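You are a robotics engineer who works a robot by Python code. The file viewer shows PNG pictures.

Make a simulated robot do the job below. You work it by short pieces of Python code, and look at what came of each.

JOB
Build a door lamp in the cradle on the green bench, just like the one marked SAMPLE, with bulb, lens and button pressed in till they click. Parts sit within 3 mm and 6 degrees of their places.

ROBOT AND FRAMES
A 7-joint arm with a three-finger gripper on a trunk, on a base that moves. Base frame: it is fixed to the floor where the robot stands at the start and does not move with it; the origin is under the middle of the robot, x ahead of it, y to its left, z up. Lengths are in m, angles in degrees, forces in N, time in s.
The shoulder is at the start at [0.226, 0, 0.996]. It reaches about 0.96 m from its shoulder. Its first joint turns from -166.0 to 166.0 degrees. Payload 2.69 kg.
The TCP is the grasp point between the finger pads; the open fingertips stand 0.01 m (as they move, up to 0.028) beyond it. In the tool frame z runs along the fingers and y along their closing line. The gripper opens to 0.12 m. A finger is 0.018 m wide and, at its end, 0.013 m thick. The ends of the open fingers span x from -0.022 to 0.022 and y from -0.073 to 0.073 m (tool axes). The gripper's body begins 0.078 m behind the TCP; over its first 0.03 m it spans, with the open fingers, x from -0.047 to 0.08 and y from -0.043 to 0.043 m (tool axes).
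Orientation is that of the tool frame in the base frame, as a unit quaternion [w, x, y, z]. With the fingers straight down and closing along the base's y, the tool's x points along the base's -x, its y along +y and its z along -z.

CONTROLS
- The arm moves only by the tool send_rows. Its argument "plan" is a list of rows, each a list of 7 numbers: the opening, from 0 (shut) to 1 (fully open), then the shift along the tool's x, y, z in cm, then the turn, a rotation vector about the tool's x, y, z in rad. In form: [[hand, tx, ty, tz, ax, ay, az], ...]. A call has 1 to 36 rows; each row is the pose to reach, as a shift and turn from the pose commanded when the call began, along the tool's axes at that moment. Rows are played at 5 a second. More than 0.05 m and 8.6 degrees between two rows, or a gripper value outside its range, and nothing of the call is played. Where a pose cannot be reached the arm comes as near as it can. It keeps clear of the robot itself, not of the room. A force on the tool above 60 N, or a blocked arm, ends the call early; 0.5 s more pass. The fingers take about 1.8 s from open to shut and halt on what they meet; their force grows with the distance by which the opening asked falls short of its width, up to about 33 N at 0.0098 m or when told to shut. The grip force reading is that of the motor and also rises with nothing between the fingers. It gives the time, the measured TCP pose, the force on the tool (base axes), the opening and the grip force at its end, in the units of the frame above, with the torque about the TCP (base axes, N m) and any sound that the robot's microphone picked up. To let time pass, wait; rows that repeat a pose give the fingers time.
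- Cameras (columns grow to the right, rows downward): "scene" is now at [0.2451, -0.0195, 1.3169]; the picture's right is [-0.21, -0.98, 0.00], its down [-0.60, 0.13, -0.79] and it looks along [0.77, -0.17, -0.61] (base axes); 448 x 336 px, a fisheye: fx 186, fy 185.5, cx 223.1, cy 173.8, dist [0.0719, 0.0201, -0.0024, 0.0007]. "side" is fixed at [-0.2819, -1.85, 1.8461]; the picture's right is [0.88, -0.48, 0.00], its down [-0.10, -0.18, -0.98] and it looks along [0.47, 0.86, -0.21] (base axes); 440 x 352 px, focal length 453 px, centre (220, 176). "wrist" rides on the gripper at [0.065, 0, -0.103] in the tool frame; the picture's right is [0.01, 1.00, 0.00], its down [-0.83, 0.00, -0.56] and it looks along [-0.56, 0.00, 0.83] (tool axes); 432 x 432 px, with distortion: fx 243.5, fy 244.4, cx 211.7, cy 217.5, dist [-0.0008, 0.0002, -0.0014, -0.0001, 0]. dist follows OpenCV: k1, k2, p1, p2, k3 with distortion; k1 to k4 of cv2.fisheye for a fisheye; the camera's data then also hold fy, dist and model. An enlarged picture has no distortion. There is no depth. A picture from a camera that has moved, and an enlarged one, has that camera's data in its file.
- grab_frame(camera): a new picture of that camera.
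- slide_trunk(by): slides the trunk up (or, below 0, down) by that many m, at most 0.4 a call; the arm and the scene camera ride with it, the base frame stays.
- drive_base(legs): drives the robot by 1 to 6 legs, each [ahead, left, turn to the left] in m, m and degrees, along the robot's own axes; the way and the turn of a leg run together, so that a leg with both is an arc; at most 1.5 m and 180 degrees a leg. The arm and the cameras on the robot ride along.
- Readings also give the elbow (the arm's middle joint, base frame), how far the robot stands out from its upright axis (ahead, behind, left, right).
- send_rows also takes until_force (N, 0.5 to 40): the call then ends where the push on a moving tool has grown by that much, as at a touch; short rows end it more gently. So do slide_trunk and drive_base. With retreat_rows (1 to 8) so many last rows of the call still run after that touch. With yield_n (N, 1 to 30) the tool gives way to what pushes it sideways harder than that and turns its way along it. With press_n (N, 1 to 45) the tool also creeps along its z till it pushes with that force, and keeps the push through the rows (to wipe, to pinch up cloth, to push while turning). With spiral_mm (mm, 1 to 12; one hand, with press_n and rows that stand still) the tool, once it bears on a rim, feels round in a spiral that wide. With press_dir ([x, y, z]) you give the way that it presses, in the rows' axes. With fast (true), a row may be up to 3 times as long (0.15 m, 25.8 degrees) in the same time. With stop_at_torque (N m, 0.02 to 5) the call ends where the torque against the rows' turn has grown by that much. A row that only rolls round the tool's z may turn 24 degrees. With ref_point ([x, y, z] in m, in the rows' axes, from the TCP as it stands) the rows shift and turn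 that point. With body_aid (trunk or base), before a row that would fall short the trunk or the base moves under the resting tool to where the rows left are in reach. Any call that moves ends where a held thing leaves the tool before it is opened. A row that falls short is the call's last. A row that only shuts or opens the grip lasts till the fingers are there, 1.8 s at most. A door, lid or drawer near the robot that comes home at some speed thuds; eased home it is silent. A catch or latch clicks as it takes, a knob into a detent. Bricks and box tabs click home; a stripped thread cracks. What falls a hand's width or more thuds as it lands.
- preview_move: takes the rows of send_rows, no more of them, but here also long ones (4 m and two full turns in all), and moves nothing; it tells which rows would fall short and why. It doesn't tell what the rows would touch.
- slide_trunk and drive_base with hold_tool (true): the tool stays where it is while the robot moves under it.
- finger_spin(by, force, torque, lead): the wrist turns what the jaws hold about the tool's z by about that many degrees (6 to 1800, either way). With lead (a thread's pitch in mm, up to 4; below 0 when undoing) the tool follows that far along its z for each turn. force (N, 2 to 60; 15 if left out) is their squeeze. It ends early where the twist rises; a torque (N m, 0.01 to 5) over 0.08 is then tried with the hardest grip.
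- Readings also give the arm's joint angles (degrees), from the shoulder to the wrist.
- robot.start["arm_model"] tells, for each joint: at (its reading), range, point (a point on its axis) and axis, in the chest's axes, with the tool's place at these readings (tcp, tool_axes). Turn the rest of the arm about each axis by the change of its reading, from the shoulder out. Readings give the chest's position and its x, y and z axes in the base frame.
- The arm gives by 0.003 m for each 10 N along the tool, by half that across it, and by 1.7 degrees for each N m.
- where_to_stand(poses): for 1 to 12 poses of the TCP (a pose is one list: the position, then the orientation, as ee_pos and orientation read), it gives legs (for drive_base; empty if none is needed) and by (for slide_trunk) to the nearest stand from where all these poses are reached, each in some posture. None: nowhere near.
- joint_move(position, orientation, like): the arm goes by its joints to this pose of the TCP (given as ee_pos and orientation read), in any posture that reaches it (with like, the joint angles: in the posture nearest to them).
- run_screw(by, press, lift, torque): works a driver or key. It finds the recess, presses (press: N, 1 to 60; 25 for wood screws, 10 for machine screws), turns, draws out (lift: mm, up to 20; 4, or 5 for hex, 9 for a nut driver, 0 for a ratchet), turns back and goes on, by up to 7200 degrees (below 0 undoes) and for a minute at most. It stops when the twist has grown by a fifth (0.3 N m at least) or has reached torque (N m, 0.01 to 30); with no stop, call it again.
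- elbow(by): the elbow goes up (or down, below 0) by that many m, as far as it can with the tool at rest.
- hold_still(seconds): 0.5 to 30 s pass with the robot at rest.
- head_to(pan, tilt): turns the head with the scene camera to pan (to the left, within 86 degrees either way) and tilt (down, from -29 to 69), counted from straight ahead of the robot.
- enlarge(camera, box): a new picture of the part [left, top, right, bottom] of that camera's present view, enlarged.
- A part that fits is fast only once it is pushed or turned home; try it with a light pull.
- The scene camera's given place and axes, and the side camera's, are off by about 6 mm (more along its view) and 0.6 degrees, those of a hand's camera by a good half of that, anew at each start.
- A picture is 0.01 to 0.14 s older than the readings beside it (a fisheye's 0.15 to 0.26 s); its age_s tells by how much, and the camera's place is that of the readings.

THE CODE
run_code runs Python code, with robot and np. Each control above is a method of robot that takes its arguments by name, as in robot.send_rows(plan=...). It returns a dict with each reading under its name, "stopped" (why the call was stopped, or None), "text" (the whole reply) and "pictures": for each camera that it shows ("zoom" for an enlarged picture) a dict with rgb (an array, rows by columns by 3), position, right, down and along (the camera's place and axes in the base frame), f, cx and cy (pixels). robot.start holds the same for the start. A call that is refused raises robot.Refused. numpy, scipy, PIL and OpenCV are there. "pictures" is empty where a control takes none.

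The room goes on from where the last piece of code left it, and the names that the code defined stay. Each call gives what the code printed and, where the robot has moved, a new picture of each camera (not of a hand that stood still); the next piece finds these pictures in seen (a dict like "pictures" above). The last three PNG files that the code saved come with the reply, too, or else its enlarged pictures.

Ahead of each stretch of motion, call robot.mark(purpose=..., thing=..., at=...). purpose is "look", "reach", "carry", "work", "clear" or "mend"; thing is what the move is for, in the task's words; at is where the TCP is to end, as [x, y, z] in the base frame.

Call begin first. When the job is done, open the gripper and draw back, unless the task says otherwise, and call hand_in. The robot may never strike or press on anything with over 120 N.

Request:
begin()

```text
The code runs in /workdir/runs/start0.
time: 0.0
ee_pos: [0.3717, 0.1965, 1.1083]
orientation: [-0.001, 0.0, 1.0, 0.0]
ft_force: [-0.6, -0.3, 0.4]
ft_torque: [0.01, -0.04, -0.02]
gripper_width: 0.1198
grip_force: 0.0
joint angles: [19.3, 115.4, -39.6, 119.2, -38.9, 113.4, -56.7]
elbow: [0.5278, -0.0824, 1.1719]
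trunk travel left (down, up): [-0.573, 0.041]
robot x, y, heading: [-0.0002, -0.0036, -0.1]
stands out: [0.608, 0.306, 0.306, 0.306]
chest position: [0.1271, 0.0002, 0.9961]
chest axes: [[1.0, 0.0, 0.0], [0.0, 1.0, 0.0], [0.0, 0.0, 1.0]]
head pan, tilt: [-12.4, 37.6]
at 0 s; pictures: scene, wrist, side
```

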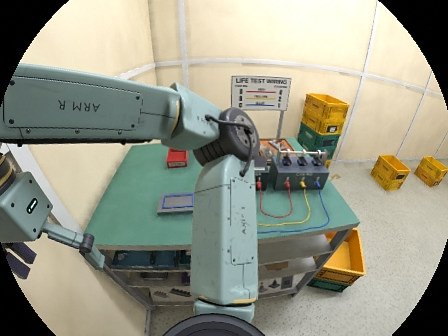

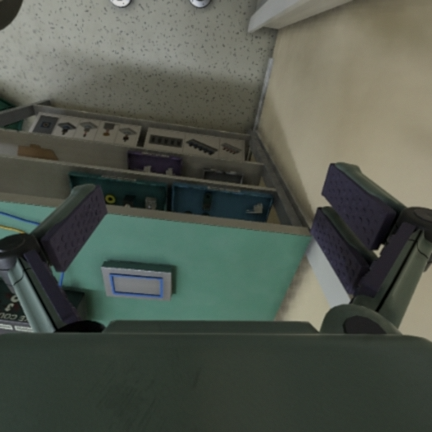

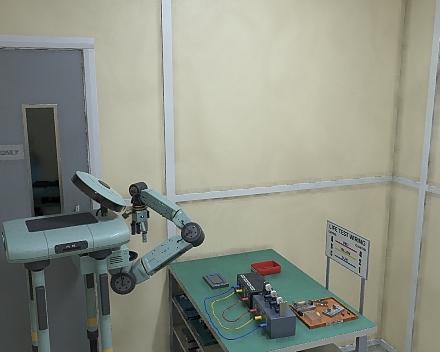

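```python
import numpy as np, cv2, os
from PIL import Image
print(robot.start.keys())
print(robot.start['arm_model'])
def save(p,name,s=1):
    im=Image.fromarray(p['rgb'] if isinstance(p,dict) else p)
    if s!=1: im=im.resize((int(im.width*s),int(im.height*s)),Image.LANCZOS)
    im.save(name)
r=robot.enlarge(camera='side',box=[160,210,390,352])
print(r['text']); print({k:(v if k!='rgb' else v.shape) for k,v in r['pictures']['zoom'].items()})
save(r['pictures']['zoom'],'a.png',2)
r=robot.enlarge(camera='scene',box=[220,60,380,240])
save(r['pictures']['zoom'],'b.png',2)
r=robot.enlarge(camera='side',box=[280,280,370,340])
save(r['pictures']['zoom'],'c.png',2)
```

```text
dict_keys(['stopped', 'text', 'time', 'ee_pos', 'orientation', 'ft_force', 'ft_torque', 'gripper_width', 'grip_force', 'joint angles', 'elbow', 'trunk travel left (down, up)', 'robot x, y, heading', 'stands out', 'chest position', 'chest axes', 'head pan, tilt', 'pictures', 'arm_model'])
{'at': [19.33, 115.41, -39.62, 119.24, -38.89, 113.4, -56.68], 'range': [[-164.0, 164.0], [-66.0, 124.0], [-147.0, 147.0], [2.0, 147.0], [-164.0, 164.0], [-115.0, 115.0], [-172.0, 172.0]], 'point': [[0.1, 0.0, 0.1], [0.1, 0.0, 0.0], [0.1921, -0.0323, 0.0463], [0.4033, -0.0825, 0.179], [0.3697, 0.0088, 0.25], [0.2462, 0.1965, 0.3473], [0.2462, 0.1965, 0.2773]], 'axis': [[0.0, 0.0, -1.0], [-0.3309, -0.9437, 0.0], [0.8524, -0.2989, 0.4291], [-0.5131, -0.6363, 0.576], [-0.5044, 0.7666, 0.3975], [-0.8354, -0.5497, 0.0], [-0.0001, 0.0003, -1.0]], 'slides': [False, False, False, False, False, False, False], 'tcp': [0.2462, 0.1966, 0.1119], 'tool_axes': [[-1.0, -0.0004, 0.0001], [-0.0004, 1.0, 0.0003], [-0.0001, 0.0003, -1.0]]}
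1.91 times; it has an f, cx and cy of its own
{'position': array([-0.2819, -1.85  ,  1.8461]), 'right': array([ 0.8793, -0.4763,  0.    ]), 'down': array([-0.0986, -0.182 , -0.9783]), 'along': array([ 0.466 ,  0.8602, -0.207 ]), 'f': 866.1, 'cx': 114.8, 'cy': 15.3, 'age_s': 0.108, 'rgb': (352, 440, 3)}
at 0 s; pictures: a.png, b.png, c.png
```

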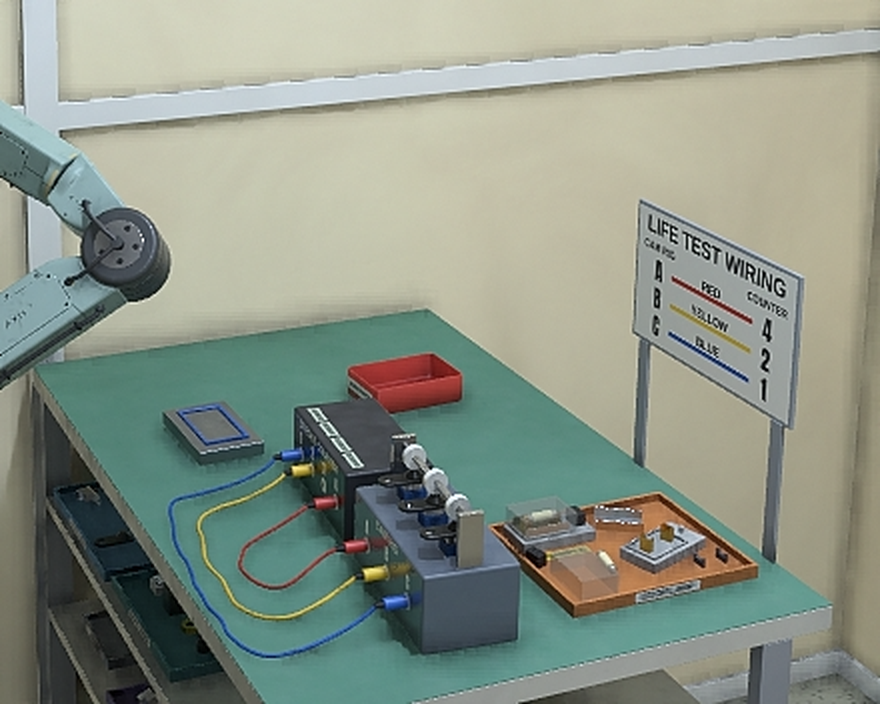

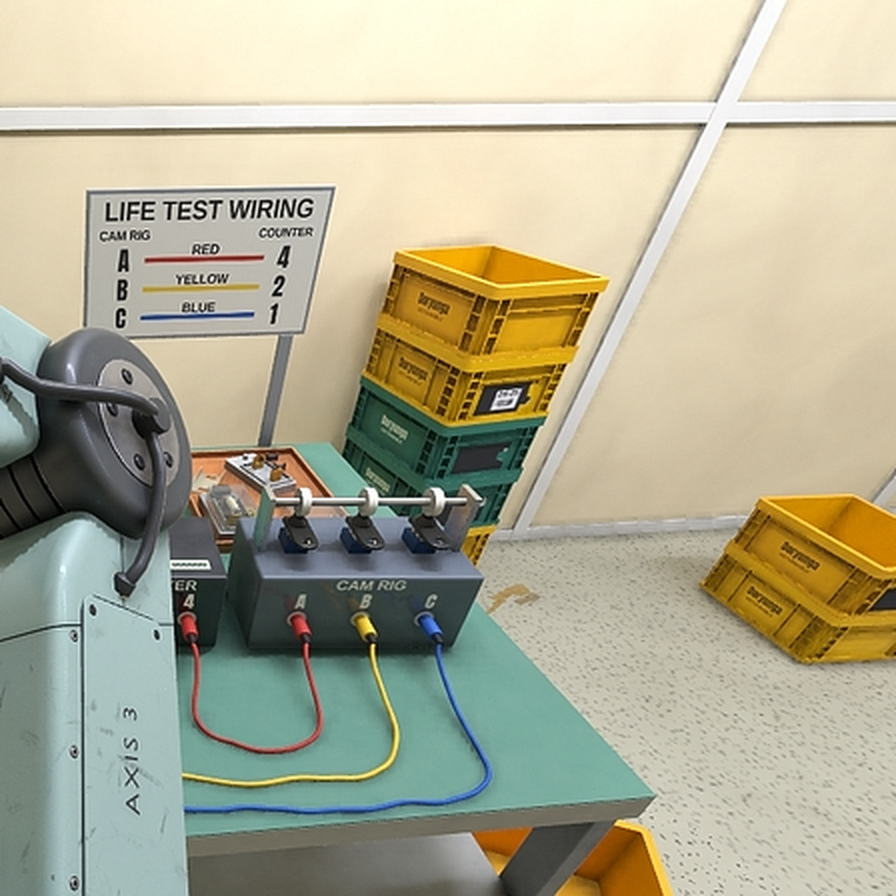

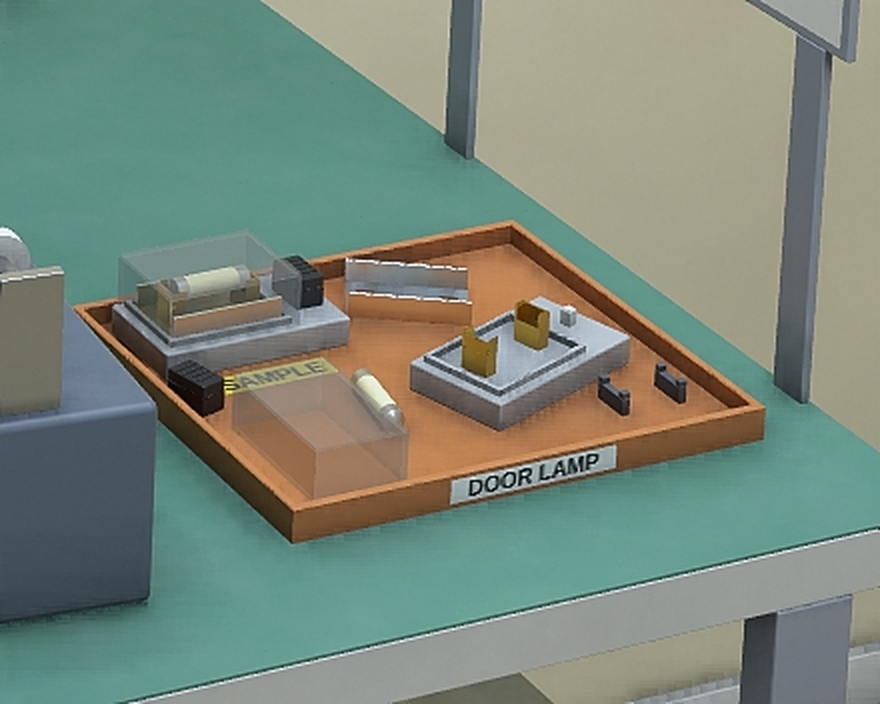

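```python
Z={}
def zoom(cam,box,name=None,s=2):
    r=robot.enlarge(camera=cam,box=box); p=r['pictures']['zoom']
    if name: save(p,name+'.png',s); Z[name]=p
    return p
zoom('side',[284,294,324,326],'a')
zoom('side',[313,294,353,326],'b')
zoom('scene',[150,180,206,226],'c')
for k in 'abc': print({kk:(v if kk!='rgb' else v.shape) for kk,v in Z[k].items()})
```

```text
{'position': array([-0.2819, -1.85  ,  1.8461]), 'right': array([ 0.8793, -0.4763,  0.    ]), 'down': array([-0.0986, -0.182 , -0.9783]), 'along': array([ 0.466 ,  0.8602, -0.207 ]), 'f': 4980.0, 'cx': -704.0, 'cy': -1298.0, 'age_s': 0.108, 'rgb': (352, 440, 3)}
{'position': array([-0.2819, -1.85  ,  1.8461]), 'right': array([ 0.8793, -0.4763,  0.    ]), 'down': array([-0.0986, -0.182 , -0.9783]), 'along': array([ 0.466 ,  0.8602, -0.207 ]), 'f': 4980.0, 'cx': -1023.0, 'cy': -1298.0, 'age_s': 0.108, 'rgb': (352, 440, 3)}
{'position': array([ 0.2451, -0.0195,  1.3169]), 'right': array([-0.2144, -0.9767,  0.    ]), 'down': array([-0.5954,  0.1307, -0.7927]), 'along': array([ 0.7743, -0.17  , -0.6096]), 'f': 1373.8, 'cx': 574.3, 'cy': -4.9, 'age_s': 0.225, 'rgb': (448, 448, 3)}
at 0 s; pictures: a.png, b.png, c.png
```

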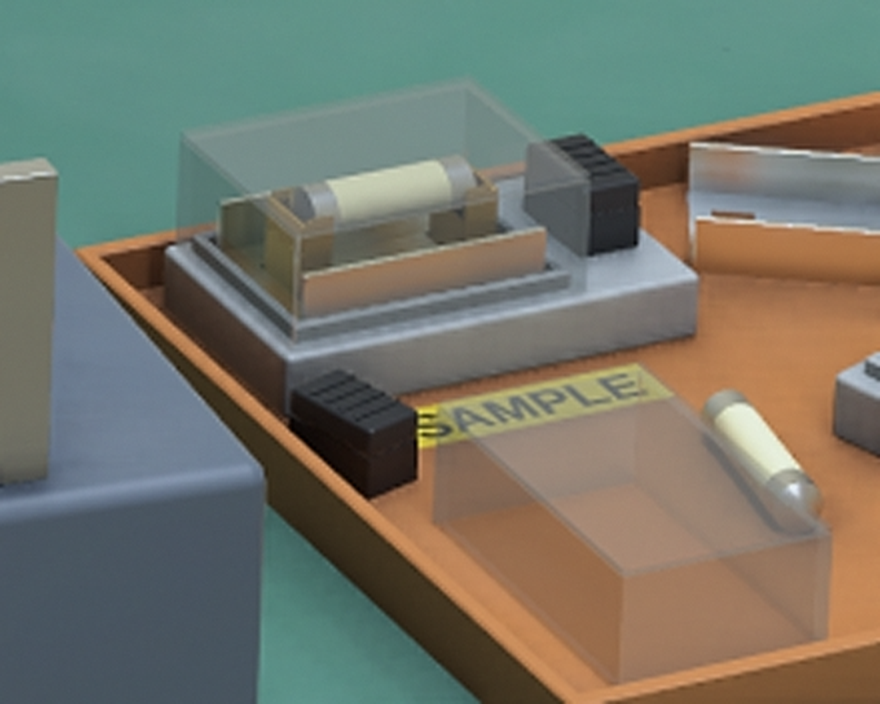

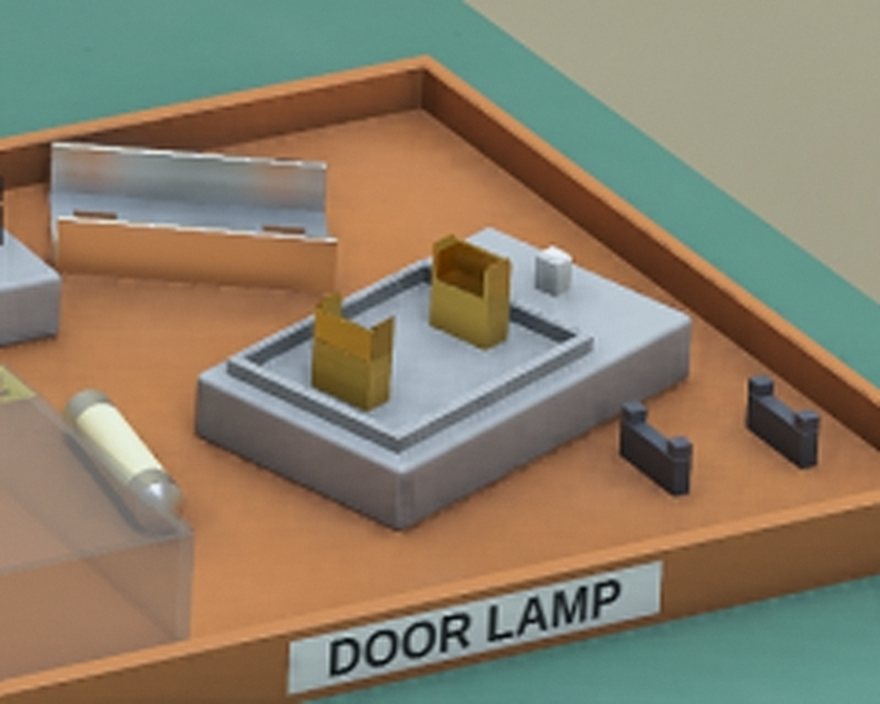

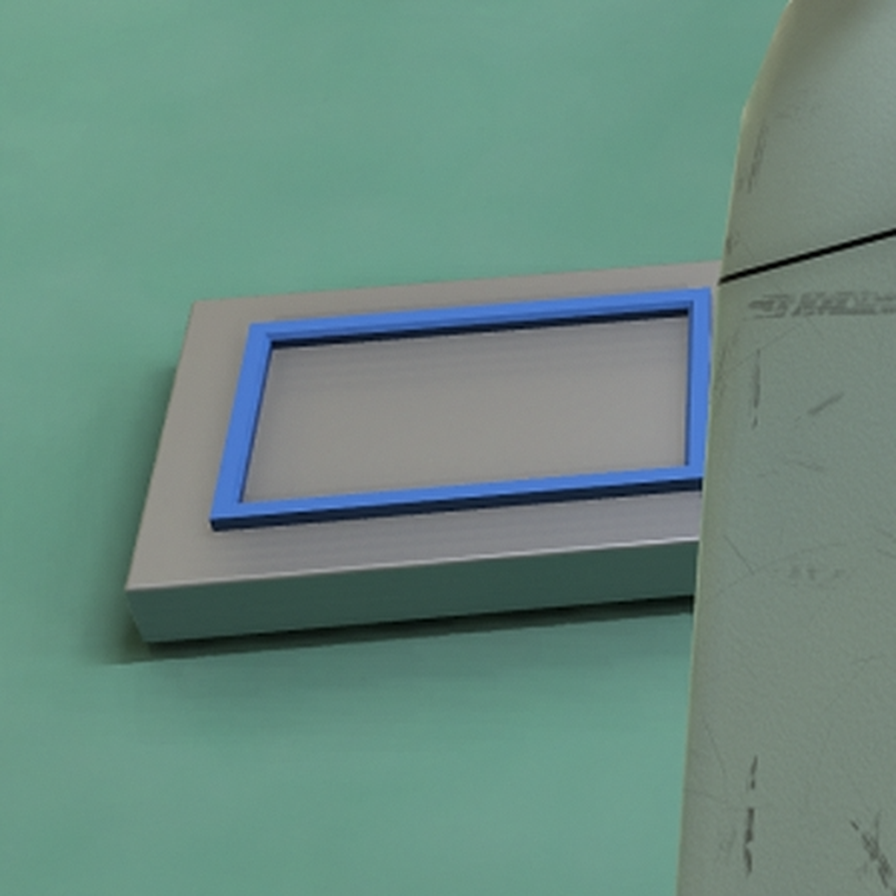

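```python
def ray(p,u,v):
    d=np.array(p['along'])+np.array(p['right'])*(u-p['cx'])/p['f']+np.array(p['down'])*(v-p['cy'])/p.get('fy',p['f'])
    return np.array(p['position'],float), d/np.linalg.norm(d)
def r2(p,u,v,s=2): return ray(p,(u+0.5)/s-0.5,(v+0.5)/s-0.5)
def tri(rs):
    A=np.zeros((3,3));b=np.zeros(3)
    for o,d in rs:
        M=np.eye(3)-np.outer(d,d);A+=M;b+=M@o
    x=np.linalg.solve(A,b)
    return x,[float(np.linalg.norm(np.cross(x-o,d))) for o,d in rs]
def onz(r,z):
    o,d=r; return o+d*(z-o[2])/d[2]
def proj(p,X):
    d=np.asarray(X,float)-p['position']; zz=d@p['along']
    return np.stack([p['cx']+p['f']*(d@p['right'])/zz,p['cy']+p.get('fy',p['f'])*(d@p['down'])/zz],-1)
np.set_printoptions(precision=4,suppress=True)
Z['sideA']=Z['a'];Z['sideB']=Z['b'];Z['sceneC']=Z['c']
zoom('side',[194,264,238,299],'sideC')
zoom('scene',[254,130,298,174],'sceneT')
zoom('wrist',[90,235,186,331],'wristC')
print({kk:(v if kk!='rgb' else v.shape) for kk,v in Z['wristC'].items()})
print({kk:(v if kk!='rgb' else v.shape) for kk,v in robot.start['pictures']['wrist'].items()})
```

```text
{'position': array([0.3071, 0.1965, 1.2098]), 'right': array([-0.0062,  1.    ,  0.0009]), 'down': array([0.8304, 0.0047, 0.5571]), 'along': array([ 0.5571,  0.0042, -0.8304]), 'f': 1094.0, 'cx': 547.5, 'cy': -78.2, 'age_s': 0.112, 'rgb': (432, 432, 3)}
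{'position': array([0.3071, 0.1965, 1.2098]), 'right': array([-0.0062,  1.    ,  0.0009]), 'down': array([0.8304, 0.0047, 0.5571]), 'along': array([ 0.5571,  0.0042, -0.8304]), 'f': 243.5, 'cx': 211.7, 'cy': 217.5, 'fy': 244.4, 'dist': array([-0.0008,  0.0002, -0.0014, -0.0001,  0.    ]), 'model': 'radial', 'age_s': 0.112, 'rgb': (432, 432, 3)}
at 0 s; pictures: sideC.png, sceneT.png, wristC.png
```

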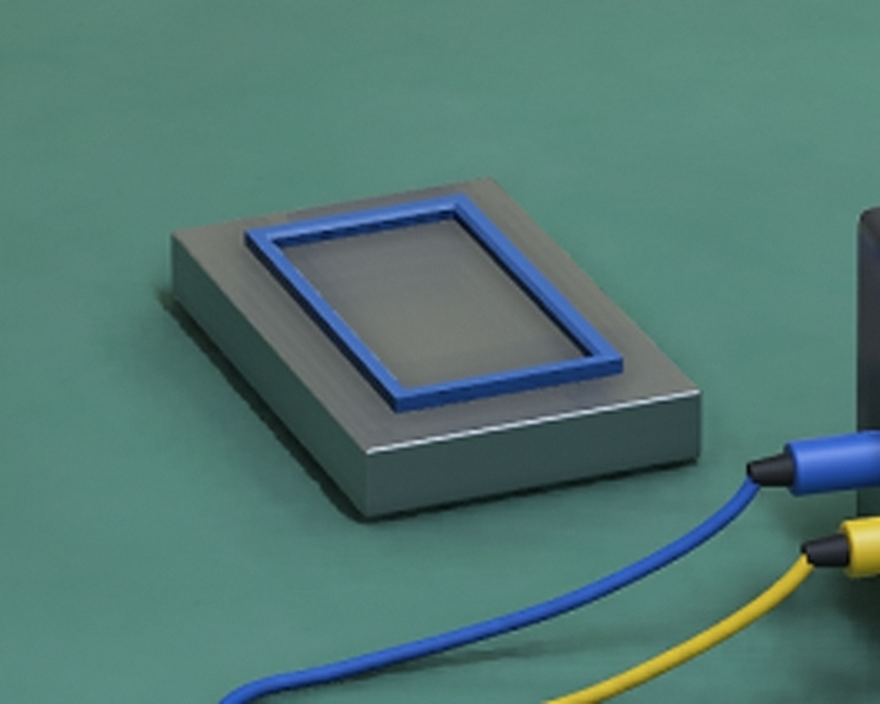

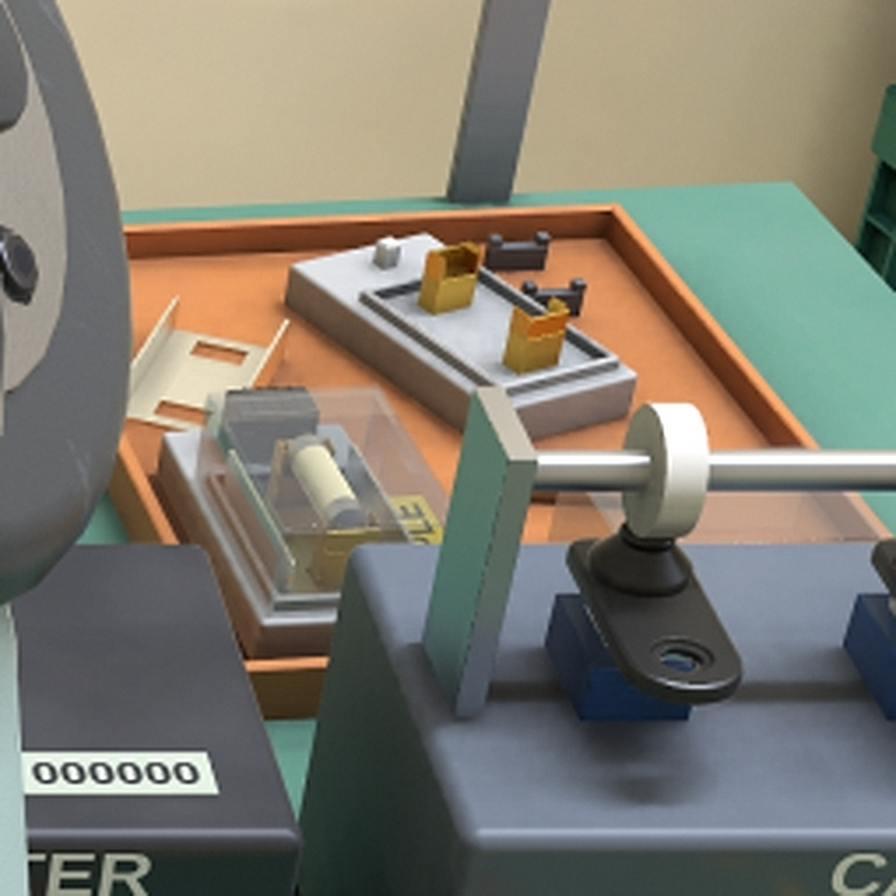

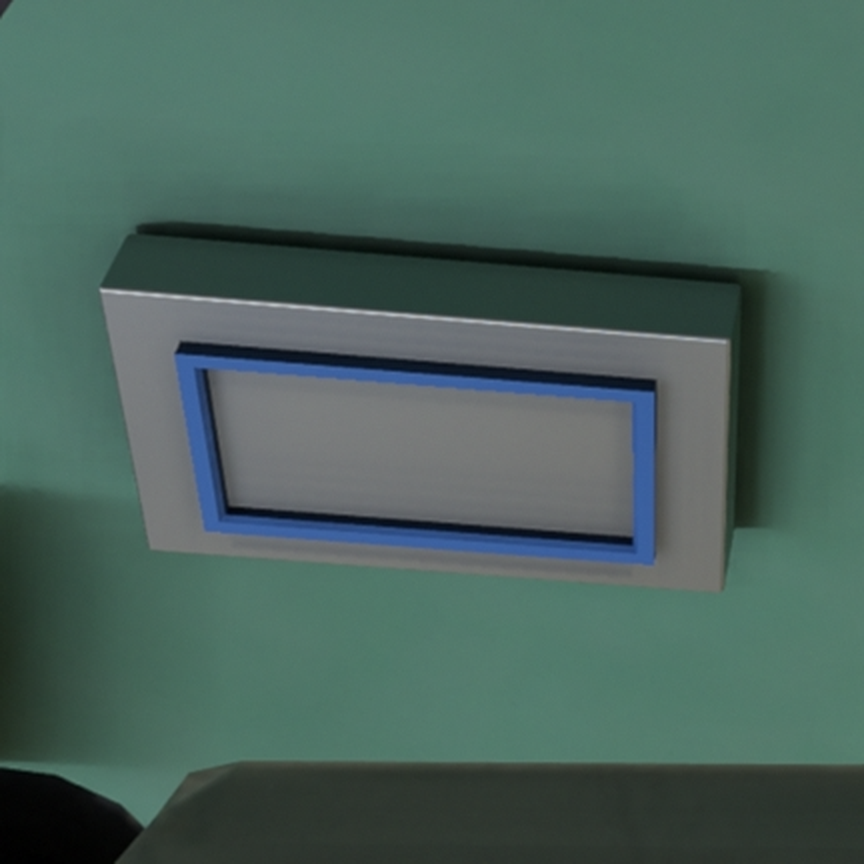

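```python
def T(name,**kw):
    x,e=tri([r2(Z[k],*v) for k,v in kw.items()]); print(name,x,np.round(e,4)); return x
T('plate nl',sceneC=(126,589),wristC=(729,339),sideC=(172,233))
T('plate nl',sceneC=(126,589),wristC=(729,339))
T('plate fl',sceneC=(193,301),wristC=(724,590),sideC=(494,178))
T('plate nr',wristC=(101,289),sideC=(368,451))
T('plate fr',wristC=(150,549),sideC=(700,391))
T('plate nl bottom',sceneC=(147,643),wristC=(741,286),sideC=(172,296))
T('blue nl',sceneC=(211,518),wristC=(655,392),sideC=(245,232))
T('blue fl',sceneC=(251,324),wristC=(654,564),sideC=(466,194))
T('blue fr',sceneC=(711,288),wristC=(205,531),sideC=(623,358))
T('blue nr',wristC=(175,353),sideC=(396,399))
T('h1',sceneT=(290,264),sideB=(490,228))
T('h2',sceneT=(430,234),sideB=(691,319))
T('h3',sceneT=(636,373),sideB=(403,470))
T('stem',sceneT=(388,240),sideB=(554,254))
T('sample corner',sceneT=(262,622),sideA=(166,250))
T('sample lens',sceneT=(378,390),sideA=(590,172))
print(robot.start['pictures']['scene'].keys())
zoom('side',[280,280,370,340],'sideT')
zoom('side',[225,262,315,342],'sideR')
zoom('side',[160,210,390,352],'sideW')
```

```text
plate nl [0.6784 0.114  0.8557] [0.0048 0.0028 0.0021]
plate nl [0.6808 0.114  0.8518] [0.0037 0.0037]
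plate fl [0.7682 0.1049 0.8554] [0.005  0.0029 0.0021]
plate nr [ 0.6647 -0.0239  0.8581] [0.0003 0.0003]
plate fr [ 0.753  -0.0334  0.8585] [0.0002 0.0002]
plate nl bottom [0.6784 0.1139 0.8383] [0.0054 0.0035 0.002 ]
blue nl [0.6908 0.0963 0.8604] [0.0049 0.003  0.0021]
blue fl [0.7518 0.0898 0.8603] [0.0051 0.003  0.0022]
blue fr [ 0.739  -0.0175  0.8614] [0.0049 0.003  0.0022]
blue nr [ 0.6802 -0.0093  0.8624] [0.0001 0.0001]
h1 [ 1.0641 -0.451   0.8578] [0.0027 0.0027]
h2 [ 1.0726 -0.4995  0.8582] [0.0028 0.0028]
h3 [ 0.9806 -0.5178  0.8587] [0.0026 0.0026]
stem [ 1.0566 -0.4771  0.8663] [0.0026 0.0026]
sample corner [ 0.885  -0.3653  0.8586] [0.0025 0.0025]
sample lens [ 0.9475 -0.4203  0.8844] [0.0035 0.0035]
dict_keys(['position', 'right', 'down', 'along', 'f', 'cx', 'cy', 'fy', 'dist', 'model', 'age_s', 'rgb'])
at 0 s; pictures: sideT.png, sideR.png, sideW.png
```

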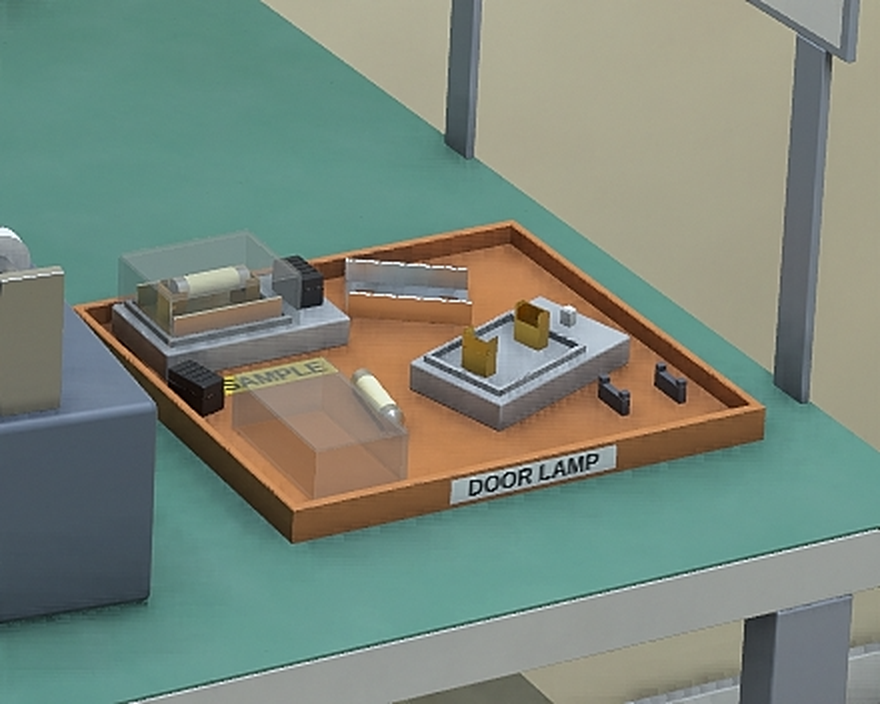

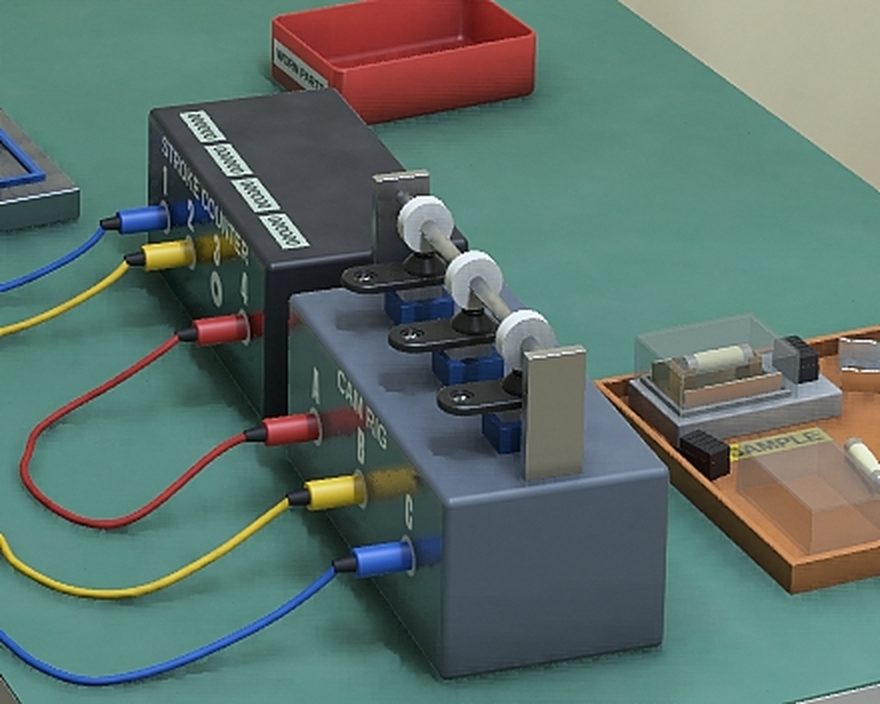

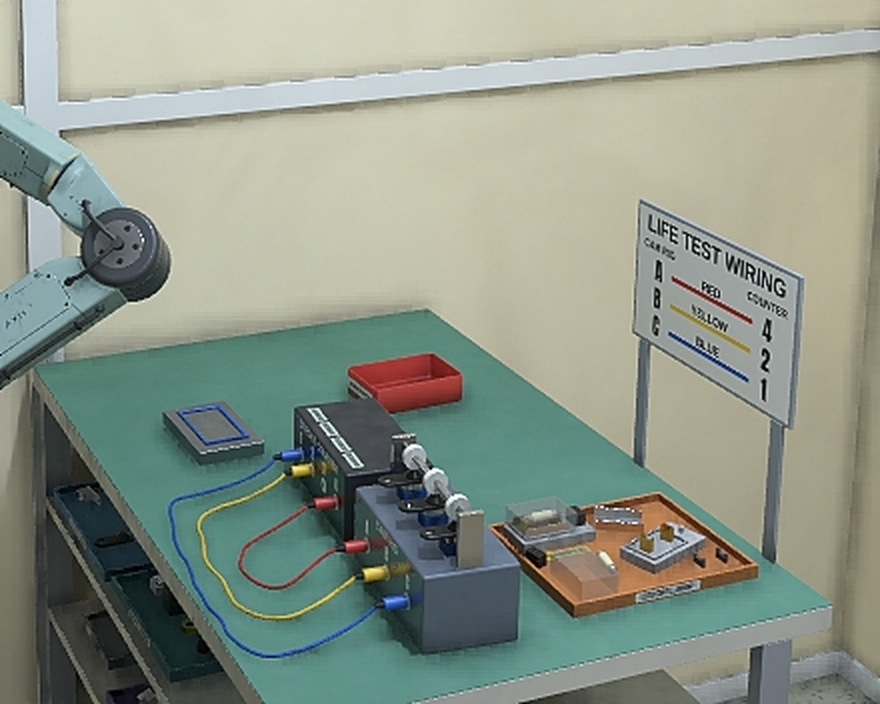

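```python
def P(name,k,u,v,z):
    x=onz(r2(Z[k],u,v),z); print(name,x); return x
zb=0.841
P('bench nl','sideW',33,365,zb);P('bench fl','sideW',428,310,zb);P('bench fr','sideW',831,605,zb);P('bench near edge','sideW',262,700,zb);P('bench right edge','sideW',420,700,zb)
P('post L','sideT',472,157,zb);P('post R','sideT',805,402,zb)
P('rig bottom nr','sideR',442,678,zb);P('rig bottom fr','sideR',663,643,zb)
for z in (0.92,0.925,0.93): P('rig top fr','sideR',668,470,z)
for z in (0.97,0.98,0.99): P('rig post top','sideR',555,350,z)
P('rig post bottom','sideR',555,476,0.925)
for n,u,v in [('t nl',75,307),('t fl',512,222),('t fr',765,406),('t nr',294,511)]: P(n,'sideT',u,v,0.856)
P('button','sideA',355,400,0.858);P('lens','sideA',630,480,0.868);P('bulb','sideA',762,455,0.85);P('refl','sideB',195,225,0.85)
P('h4','sideB',198,376,0.858)
from scipy.spatial.transform import Rotation as Rot
def Rdown(yaw):  # yaw: rotation about base z of the reference (tool y along +y)
    return Rot.from_euler('z',yaw,degrees=True).as_matrix()@np.diag([-1.,1,-1])
def q_of(R):
    q=Rot.from_matrix(R).as_quat(); return [q[3],q[0],q[1],q[2]]
def R_of(q): return Rot.from_quat([q[1],q[2],q[3],q[0]]).as_matrix()
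for yaws in ([0,-90,-45],[0,90],[180,90],[180,-90]):
    poses=[]
    for y in yaws:
        poses+= [[1.03,-0.48,0.86]+q_of(Rdown(y)),[1.03,-0.48,1.05]+q_of(Rdown(y)),[0.715,0.04,0.87]+q_of(Rdown(y))]
    print(yaws,robot.where_to_stand(poses=poses)['text'])
```

```text
bench nl [0.5996 0.3842 0.841 ]
bench fl [1.2363 0.291  0.841 ]
bench fr [ 1.1154 -0.6489  0.841 ]
bench near edge [ 0.4814 -0.5074  0.841 ]
bench right edge [ 0.6193 -0.5821  0.841 ]
post L [ 1.1622 -0.2969  0.841 ]
post R [ 1.1283 -0.5535  0.841 ]
rig bottom nr [ 0.667  -0.5165  0.841 ]
rig bottom fr [ 0.7724 -0.541   0.841 ]
rig top fr [ 0.7806 -0.5298  0.92  ]
rig top fr [ 0.7749 -0.5369  0.925 ]
rig top fr [ 0.7691 -0.544   0.93  ]
rig post top [ 0.7449 -0.4894  0.97  ]
rig post top [ 0.7332 -0.5049  0.98  ]
rig post top [ 0.7215 -0.5205  0.99  ]
rig post bottom [ 0.7265 -0.5168  0.925 ]
t nl [ 0.8764 -0.35    0.856 ]
t fl [ 1.1107 -0.3819  0.856 ]
t fr [ 1.0892 -0.567   0.856 ]
t nr [ 0.8507 -0.5367  0.856 ]
button [ 0.885  -0.4283  0.858 ]
lens [ 0.9005 -0.4925  0.868 ]
bulb [ 0.9515 -0.4723  0.85  ]
refl [ 1.0267 -0.4063  0.85  ]
h4 [ 0.9751 -0.4663  0.858 ]
[0, -90, -45] legs: None
by: None
[0, 90] legs: None
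by: None
[180, 90] legs: None
by: None
[180, -90] legs: None
by: None
at 0 s; pictures: scene, wrist, side
```

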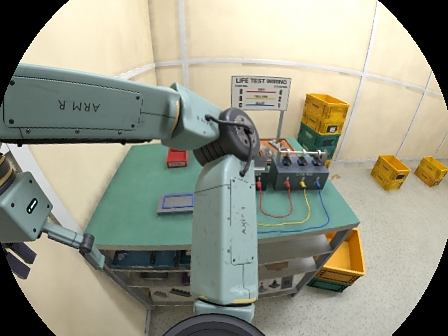

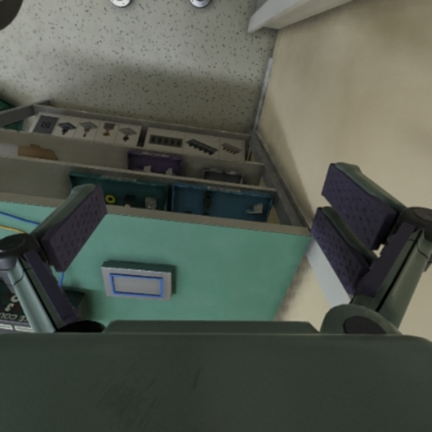

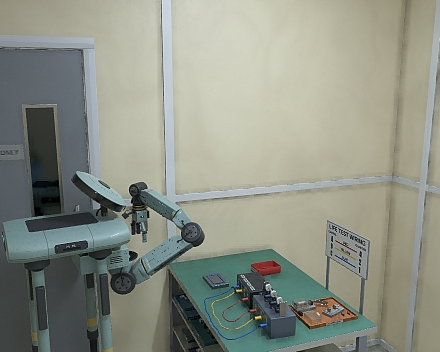

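```python
zoom('scene',[250,190,396,336],'floor')
zoom('wrist',[0,0,300,300],'wfloor')
zoom('side',[0,160,240,352],'robot')
for poses in ([[1.025,-0.483,0.86]+q_of(Rdown(10))],
              [[1.025,-0.483,0.86]+q_of(Rdown(10)),[0.715,0.04,0.87]+q_of(Rdown(-97))],
              [[1.025,-0.483,0.86]+q_of(Rdown(10)),[0.715,0.04,0.87]+q_of(Rdown(83))],
              [[0.9,-0.483,0.86]+q_of(Rdown(83)),[0.715,0.04,0.87]+q_of(Rdown(83))],
              [[0.715,0.04,0.87]+q_of(Rdown(83))]):
    print(robot.where_to_stand(poses=poses)['text'])
```

```text
legs: [[0.15, -0.375, 0.0]]
by: 0.0
legs: [[0.15, -0.375, 0.0]]
by: 0.0
legs: [[0.15, -0.375, 0.0]]
by: 0.0
legs: [[0.15, -0.3, 0.0]]
by: 0.0
legs: []
by: 0.0
at 0 s; pictures: scene, wrist, side, floor.png, wfloor.png, robot.png
```

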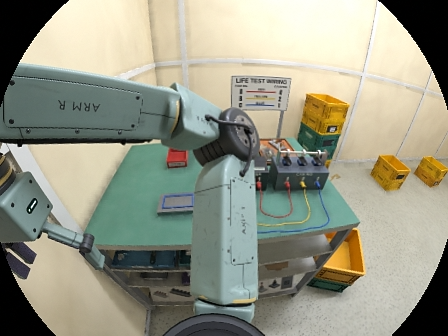

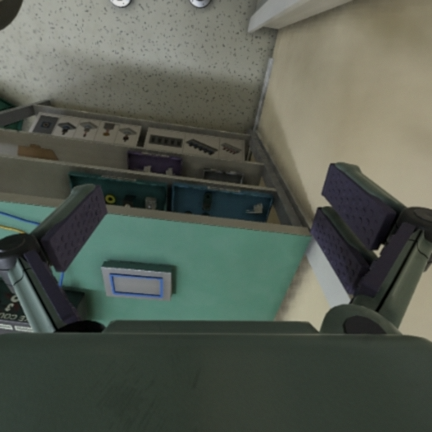

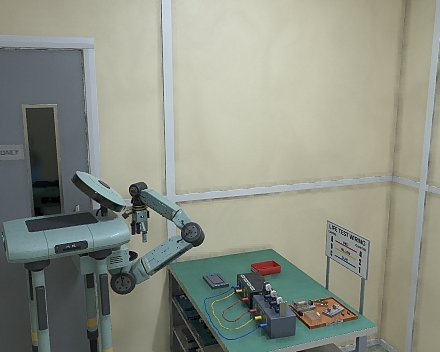

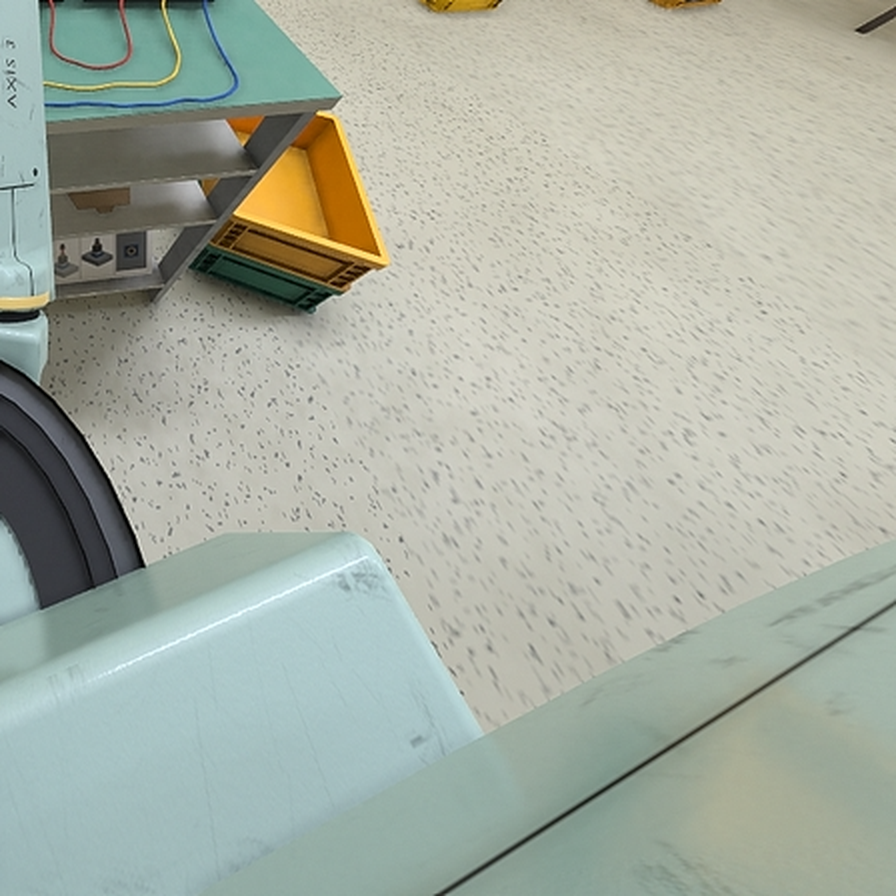

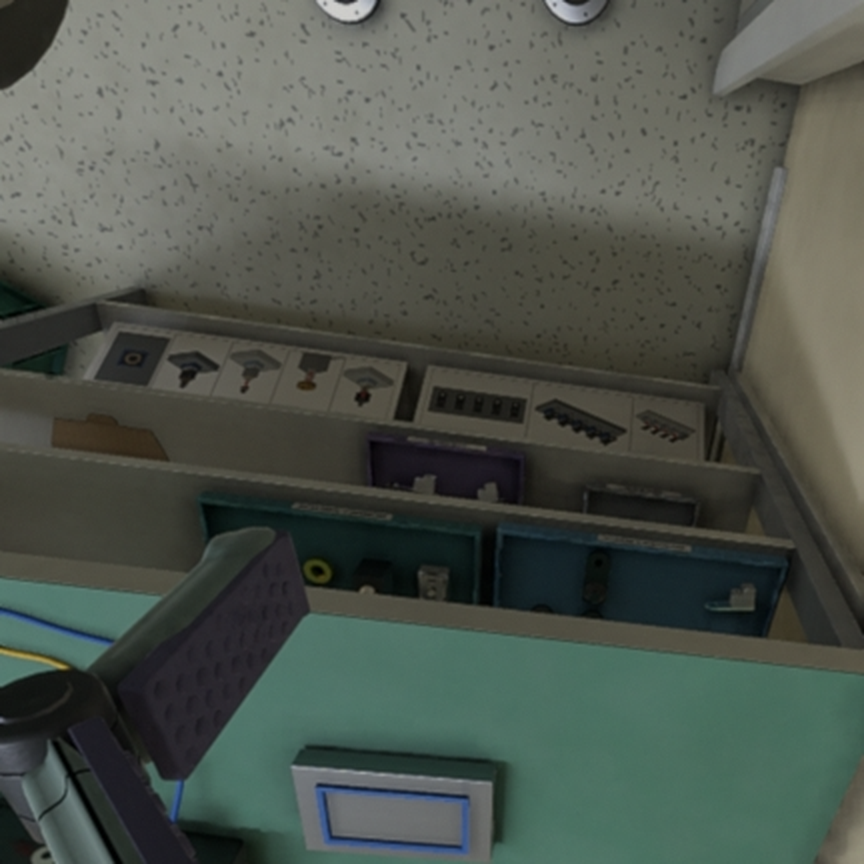

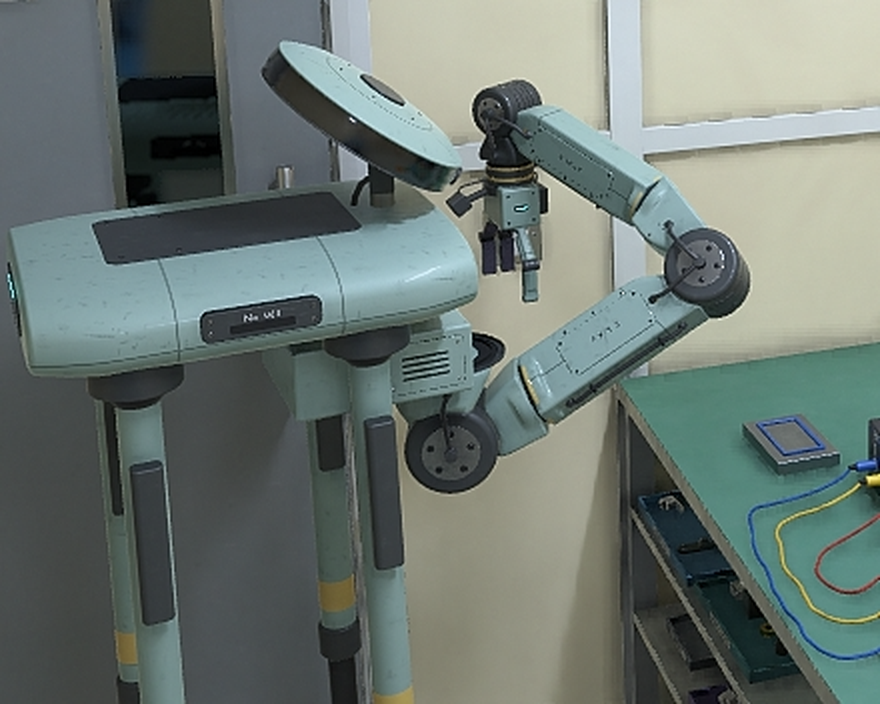

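```python
P('crate b1','floor',313,312,0);P('crate b2','floor',190,270,0);P('leg','floor',156,302,0);P('bench corner','floor',342,96,0.84)
for z in (0.25,0.3,0.35): P('crate top','floor',388,264,z)
P('leg R','wfloor',140,290,0);P('edge','wfloor',310,613,0.841);P('edge','wfloor',860,674,0.841);P('edge','wfloor',0,578,0.841)
AM=robot.start['arm_model']
q0=np.array(AM['at']);PT=np.array(AM['point']);AX=np.array(AM['axis']);RG=np.array(AM['range'])
def fk(q):
    R=np.eye(3);t=np.zeros(3);pts=[]
    for i in range(7):
        pts.append(R@PT[i]+t)
        Ri=Rot.from_rotvec(AX[i]*np.radians(q[i]-q0[i])).as_matrix()
        t=t+R@(PT[i]-Ri@PT[i]);R=R@Ri
    return R@np.array(AM['tcp'])+t,R@np.array(AM['tool_axes']).T,np.array(pts)
from scipy.optimize import least_squares
def ik(p,R,qs,stand,wreg=1e-4,tr=0):
    Rb=Rot.from_euler('z',stand[2],degrees=True).as_matrix(); c=np.array([stand[0],stand[1],0.9961+tr])+Rb@[0.1271,0,0]
    pl=Rb.T@(np.array(p)-c);Rl=Rb.T@R
    def f(q):
        a,b,_=fk(q); return np.r_[a-pl,0.3*Rot.from_matrix(b@Rl.T).as_rotvec(),wreg*np.radians(q-qs)*10]
    s=least_squares(f,np.clip(qs,RG[:,0]+.1,RG[:,1]-.1),bounds=(RG[:,0],RG[:,1]))
    return s.x,np.linalg.norm(s.fun[:6]),Rb@fk(s.x)[2][3]+c
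st=(0.15,-0.375,-7.5)
path=[((0.544,-0.229,1.108),-7.5),((0.7,-0.31,1.1),0),((0.85,-0.4,1.07),5),((1.0,-0.47,1.03),10),((1.025,-0.483,0.86),10),((1.025,-0.483,1.03),10),((0.9,-0.25,1.03),-40),((0.715,0.04,1.0),-97),((0.715,0.04,0.87),-97),((0.9,-0.25,1.03),-97),((0.9,-0.49,0.87),-97),((0.9,-0.49,0.87),0),((0.9,-0.49,0.87),83),((0.715,0.04,0.87),83)]
for tr in (0,0.03):
  q=q0.copy()
  for p,y in path:
    q,e,el=ik(p,Rdown(y),q,st,tr=tr); print(p,y,np.round(q),round(e,4),el)
```

```text
crate b1 [ 0.375  -0.9197  0.    ]
crate b2 [ 0.5162 -0.6823  0.    ]
leg [ 0.4744 -0.5589  0.    ]
bench corner [ 0.4708 -0.5681  0.84  ]
crate top [ 0.3847 -0.9717  0.25  ]
crate top [ 0.3781 -0.9271  0.3   ]
crate top [ 0.3716 -0.8825  0.35  ]
leg R [ 0.4894 -0.5417  0.    ]
edge [0.5473 0.0101 0.841 ]
edge [0.5938 0.3653 0.841 ]
edge [ 0.523  -0.1721  0.841 ]
(0.544, -0.229, 1.108) -7.5 [ 19. 116. -39. 119. -39. 113. -56.] 0.0 [ 0.6647 -0.526   1.1758]
(0.7, -0.31, 1.1) 0 [  39.  114.  -51.  108.  -51.  115. -100.] 0.0 [ 0.6158 -0.6168  1.1632]
(0.85, -0.4, 1.07) 5 [  40.  111.  -64.   88.  -67.  115. -134.] 0.0 [ 0.6211 -0.6268  1.1409]
(1.0, -0.47, 1.03) 10 [  25.  110.  -77.   49.  -82.  112. -169.] 0.0 [ 0.6775 -0.5553  1.1255]
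(1.025, -0.483, 0.86) 10 [  29.   96.  -83.   59.  -88.   99. -167.] 0.0 [ 0.6837 -0.5886  1.0387]
(1.025, -0.483, 1.03) 10 [  22.  108.  -73.   44.  -90.  113. -172.] 0.0124 [ 0.6882 -0.5419  1.1144]
(0.9, -0.25, 1.03) -40 [ 18. 112. -75.  76. -72. 109. -83.] 0.0 [ 0.6895 -0.5148  1.1371]
(0.715, 0.04, 1.0) -97 [-18. 118. -88.  77. -63.  98.   6.] 0.0 [ 0.6804 -0.3136  1.1674]
(0.715, 0.04, 0.87) -97 [-16. 110. -94.  87. -70.  87.  11.] 0.0 [ 0.7069 -0.3215  1.1138]
(0.9, -0.25, 1.03) -97 [ 19. 116. -80.  76. -66. 105. -28.] 0.0 [ 0.6783 -0.5154  1.1595]
(0.9, -0.49, 0.87) -97 [ 50. 103. -86.  94. -77.  93. -46.] 0.0 [ 0.594  -0.6809  1.0777]
(0.9, -0.49, 0.87) 0 [  49.   99.  -82.   94.  -81.   97. -142.] 0.0 [ 0.5985 -0.6832  1.0542]
(0.9, -0.49, 0.87) 83 [  50.  124. -104.  126.  -95.   61. -172.] 0.1886 [ 0.5673 -0.6418  1.1903]
(0.715, 0.04, 0.87) 83 [ -16.  113.  -98.   87.  -67.   84. -170.] 0.0 [ 0.7007 -0.3207  1.1295]
(0.544, -0.229, 1.108) -7.5 [ 20. 113. -41. 124. -41. 111. -56.] 0.0 [ 0.6707 -0.5318  1.1914]
(0.7, -0.31, 1.1) 0 [ 38. 109. -51. 113. -54. 115. -98.] 0.0 [ 0.6298 -0.621   1.1646]
(0.85, -0.4, 1.07) 5 [  40.  106.  -63.   92.  -71.  115. -132.] 0.0 [ 0.6284 -0.6351  1.1428]
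(1.0, -0.47, 1.03) 10 [  27.  106.  -75.   55.  -85.  111. -167.] 0.0 [ 0.6782 -0.5701  1.1339]
(1.025, -0.483, 0.86) 10 [  29.   93.  -82.   60.  -92.   98. -167.] 0.0 [ 0.6837 -0.5924  1.0467]
(1.025, -0.483, 1.03) 10 [  23.  105.  -74.   46.  -90.  111. -172.] 0.0055 [ 0.6903 -0.5485  1.1301]
(0.9, -0.25, 1.03) -40 [ 19. 109. -76.  80. -73. 107. -82.] 0.0 [ 0.6926 -0.5239  1.152 ]
(0.715, 0.04, 1.0) -97 [-17. 115. -88.  80. -65.  96.   8.] 0.0 [ 0.6896 -0.3168  1.1819]
(0.715, 0.04, 0.87) -97 [-16. 107. -96.  88. -73.  85.  12.] 0.0 [ 0.7128 -0.3211  1.1256]
(0.9, -0.25, 1.03) -97 [ 20. 113. -80.  80. -68. 103. -26.] 0.0 [ 0.6829 -0.5244  1.1738]
(0.9, -0.49, 0.87) -97 [ 50. 101. -88.  95. -79.  91. -45.] 0.0 [ 0.595 -0.684  1.093]
(0.9, -0.49, 0.87) 0 [  50.   97.  -85.   95.  -83.   94. -141.] 0.0 [ 0.5976 -0.6859  1.0732]
(0.9, -0.49, 0.87) 83 [  48.  124. -110.  126.  -99.   56. -172.] 0.1787 [ 0.5752 -0.6376  1.2172]
(0.715, 0.04, 0.87) 83 [ -16.  111. -101.   88.  -68.   81. -170.] 0.0 [ 0.7033 -0.3186  1.1515]
at 0 s; pictures: none, as the robot has not moved
```

```python
def ik3(p,R,qs,stand,j3,tr=0):
    Rb=Rot.from_euler('z',stand[2],degrees=True).as_matrix(); c=np.array([stand[0],stand[1],0.9961+tr])+Rb@[0.1271,0,0]
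    pl=Rb.T@(np.array(p)-c);Rl=Rb.T@R
    def f(q):
        a,b,_=fk(q); return np.r_[a-pl,0.3*Rot.from_matrix(b@Rl.T).as_rotvec(),0.01*(q[2]-j3)]
    s=least_squares(f,qs)
    return s.x,np.linalg.norm(s.fun[:6]),Rb@fk(s.x)[2][3]+c
for p,y,qs in [((1.025,-0.483,0.86),10,[29,96,-83,59,-88,99,-167]),((1.0,-0.47,1.03),10,[29,96,-83,59,-88,99,-167]),((0.715,0.04,0.87),-97,[-16,110,-94,87,-70,87,11])]:
    q=np.array(qs,float)
    for j3 in (-70,-85,-100,-115,-130,-145):
        q,e,el=ik3(p,Rdown(y),q,st,j3,0.035);print(p,y,np.round(q),round(e,4),el)
r=robot.preview_move(plan=[[1,-20,-10,5,0,0,0]]);print(r)
```

```text
(1.025, -0.483, 0.86) 10 [  28.   85.  -70.   60. -105.  105. -168.] 0.0 [ 0.6881 -0.5851  1.0124]
(1.025, -0.483, 0.86) 10 [  30.   94.  -85.   60.  -89.   96. -167.] 0.0 [ 0.6827 -0.5933  1.0566]
(1.025, -0.483, 0.86) 10 [  29.  102. -100.   60.  -74.   88. -168.] 0.0 [ 0.6789 -0.588   1.1014]
(1.025, -0.483, 0.86) 10 [  27.  110. -115.   60.  -60.   80. -171.] 0.0 [ 0.6771 -0.5708  1.141 ]
(1.025, -0.483, 0.86) 10 [  22.  117. -130.   60.  -45.   74. -176.] 0.0 [ 0.6771 -0.5455  1.172 ]
(1.025, -0.483, 0.86) 10 [  16.  121. -145.   60.  -32.   69. -182.] 0.0 [ 0.6785 -0.5159  1.1938]
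(1.0, -0.47, 1.03) 10 [  26.  103.  -70.   55.  -91.  114. -166.] 0.0 [ 0.6835 -0.5705  1.1219]
(1.0, -0.47, 1.03) 10 [  28.  111.  -85.   55.  -75.  106. -167.] 0.0 [ 0.6689 -0.5713  1.1606]
(1.0, -0.47, 1.03) 10 [  28.  118. -100.   55.  -61.   98. -170.] 0.0 [ 0.6566 -0.5604  1.1965]
(1.0, -0.47, 1.03) 10 [  25.  125. -115.   55.  -48.   92. -174.] 0.0 [ 0.6475 -0.5412  1.2261]
(1.0, -0.47, 1.03) 10 [  21.  131. -130.   55.  -36.   88. -179.] 0.0 [ 0.6418 -0.5174  1.248 ]
(1.0, -0.47, 1.03) 10 [  15.  134. -145.   55.  -24.   85. -184.] 0.0 [ 0.639  -0.4919  1.2627]
(0.715, 0.04, 0.87) -97 [-19.  82. -70.  89. -99. 110.  14.] 0.0 [ 0.7199 -0.3029  0.9904]
(0.715, 0.04, 0.87) -97 [-16.  96. -85.  89. -84.  95.  14.] 0.0 [ 0.7246 -0.3198  1.0699]
(0.715, 0.04, 0.87) -97 [ -16.  110. -100.   89.  -69.   81.   11.] 0.0 [ 0.7063 -0.319   1.1489]
(0.715, 0.04, 0.87) -97 [ -20.  122. -115.   89.  -55.   70.    5.] 0.0 [ 0.6726 -0.3035  1.2103]
(0.715, 0.04, 0.87) -97 [ -27.  131. -130.   89.  -41.   62.   -3.] 0.0 [ 0.6351 -0.2815  1.2505]
(0.715, 0.04, 0.87) -97 [ -36.  137. -145.   89.  -28.   57.  -11.] 0.0 [ 0.5995 -0.2583  1.2742]
{'stopped': None, 'text': 'every row is in reach', 'every row is in reach': '', 'pictures': {}}
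at 0 s; pictures: scene, wrist, side
```

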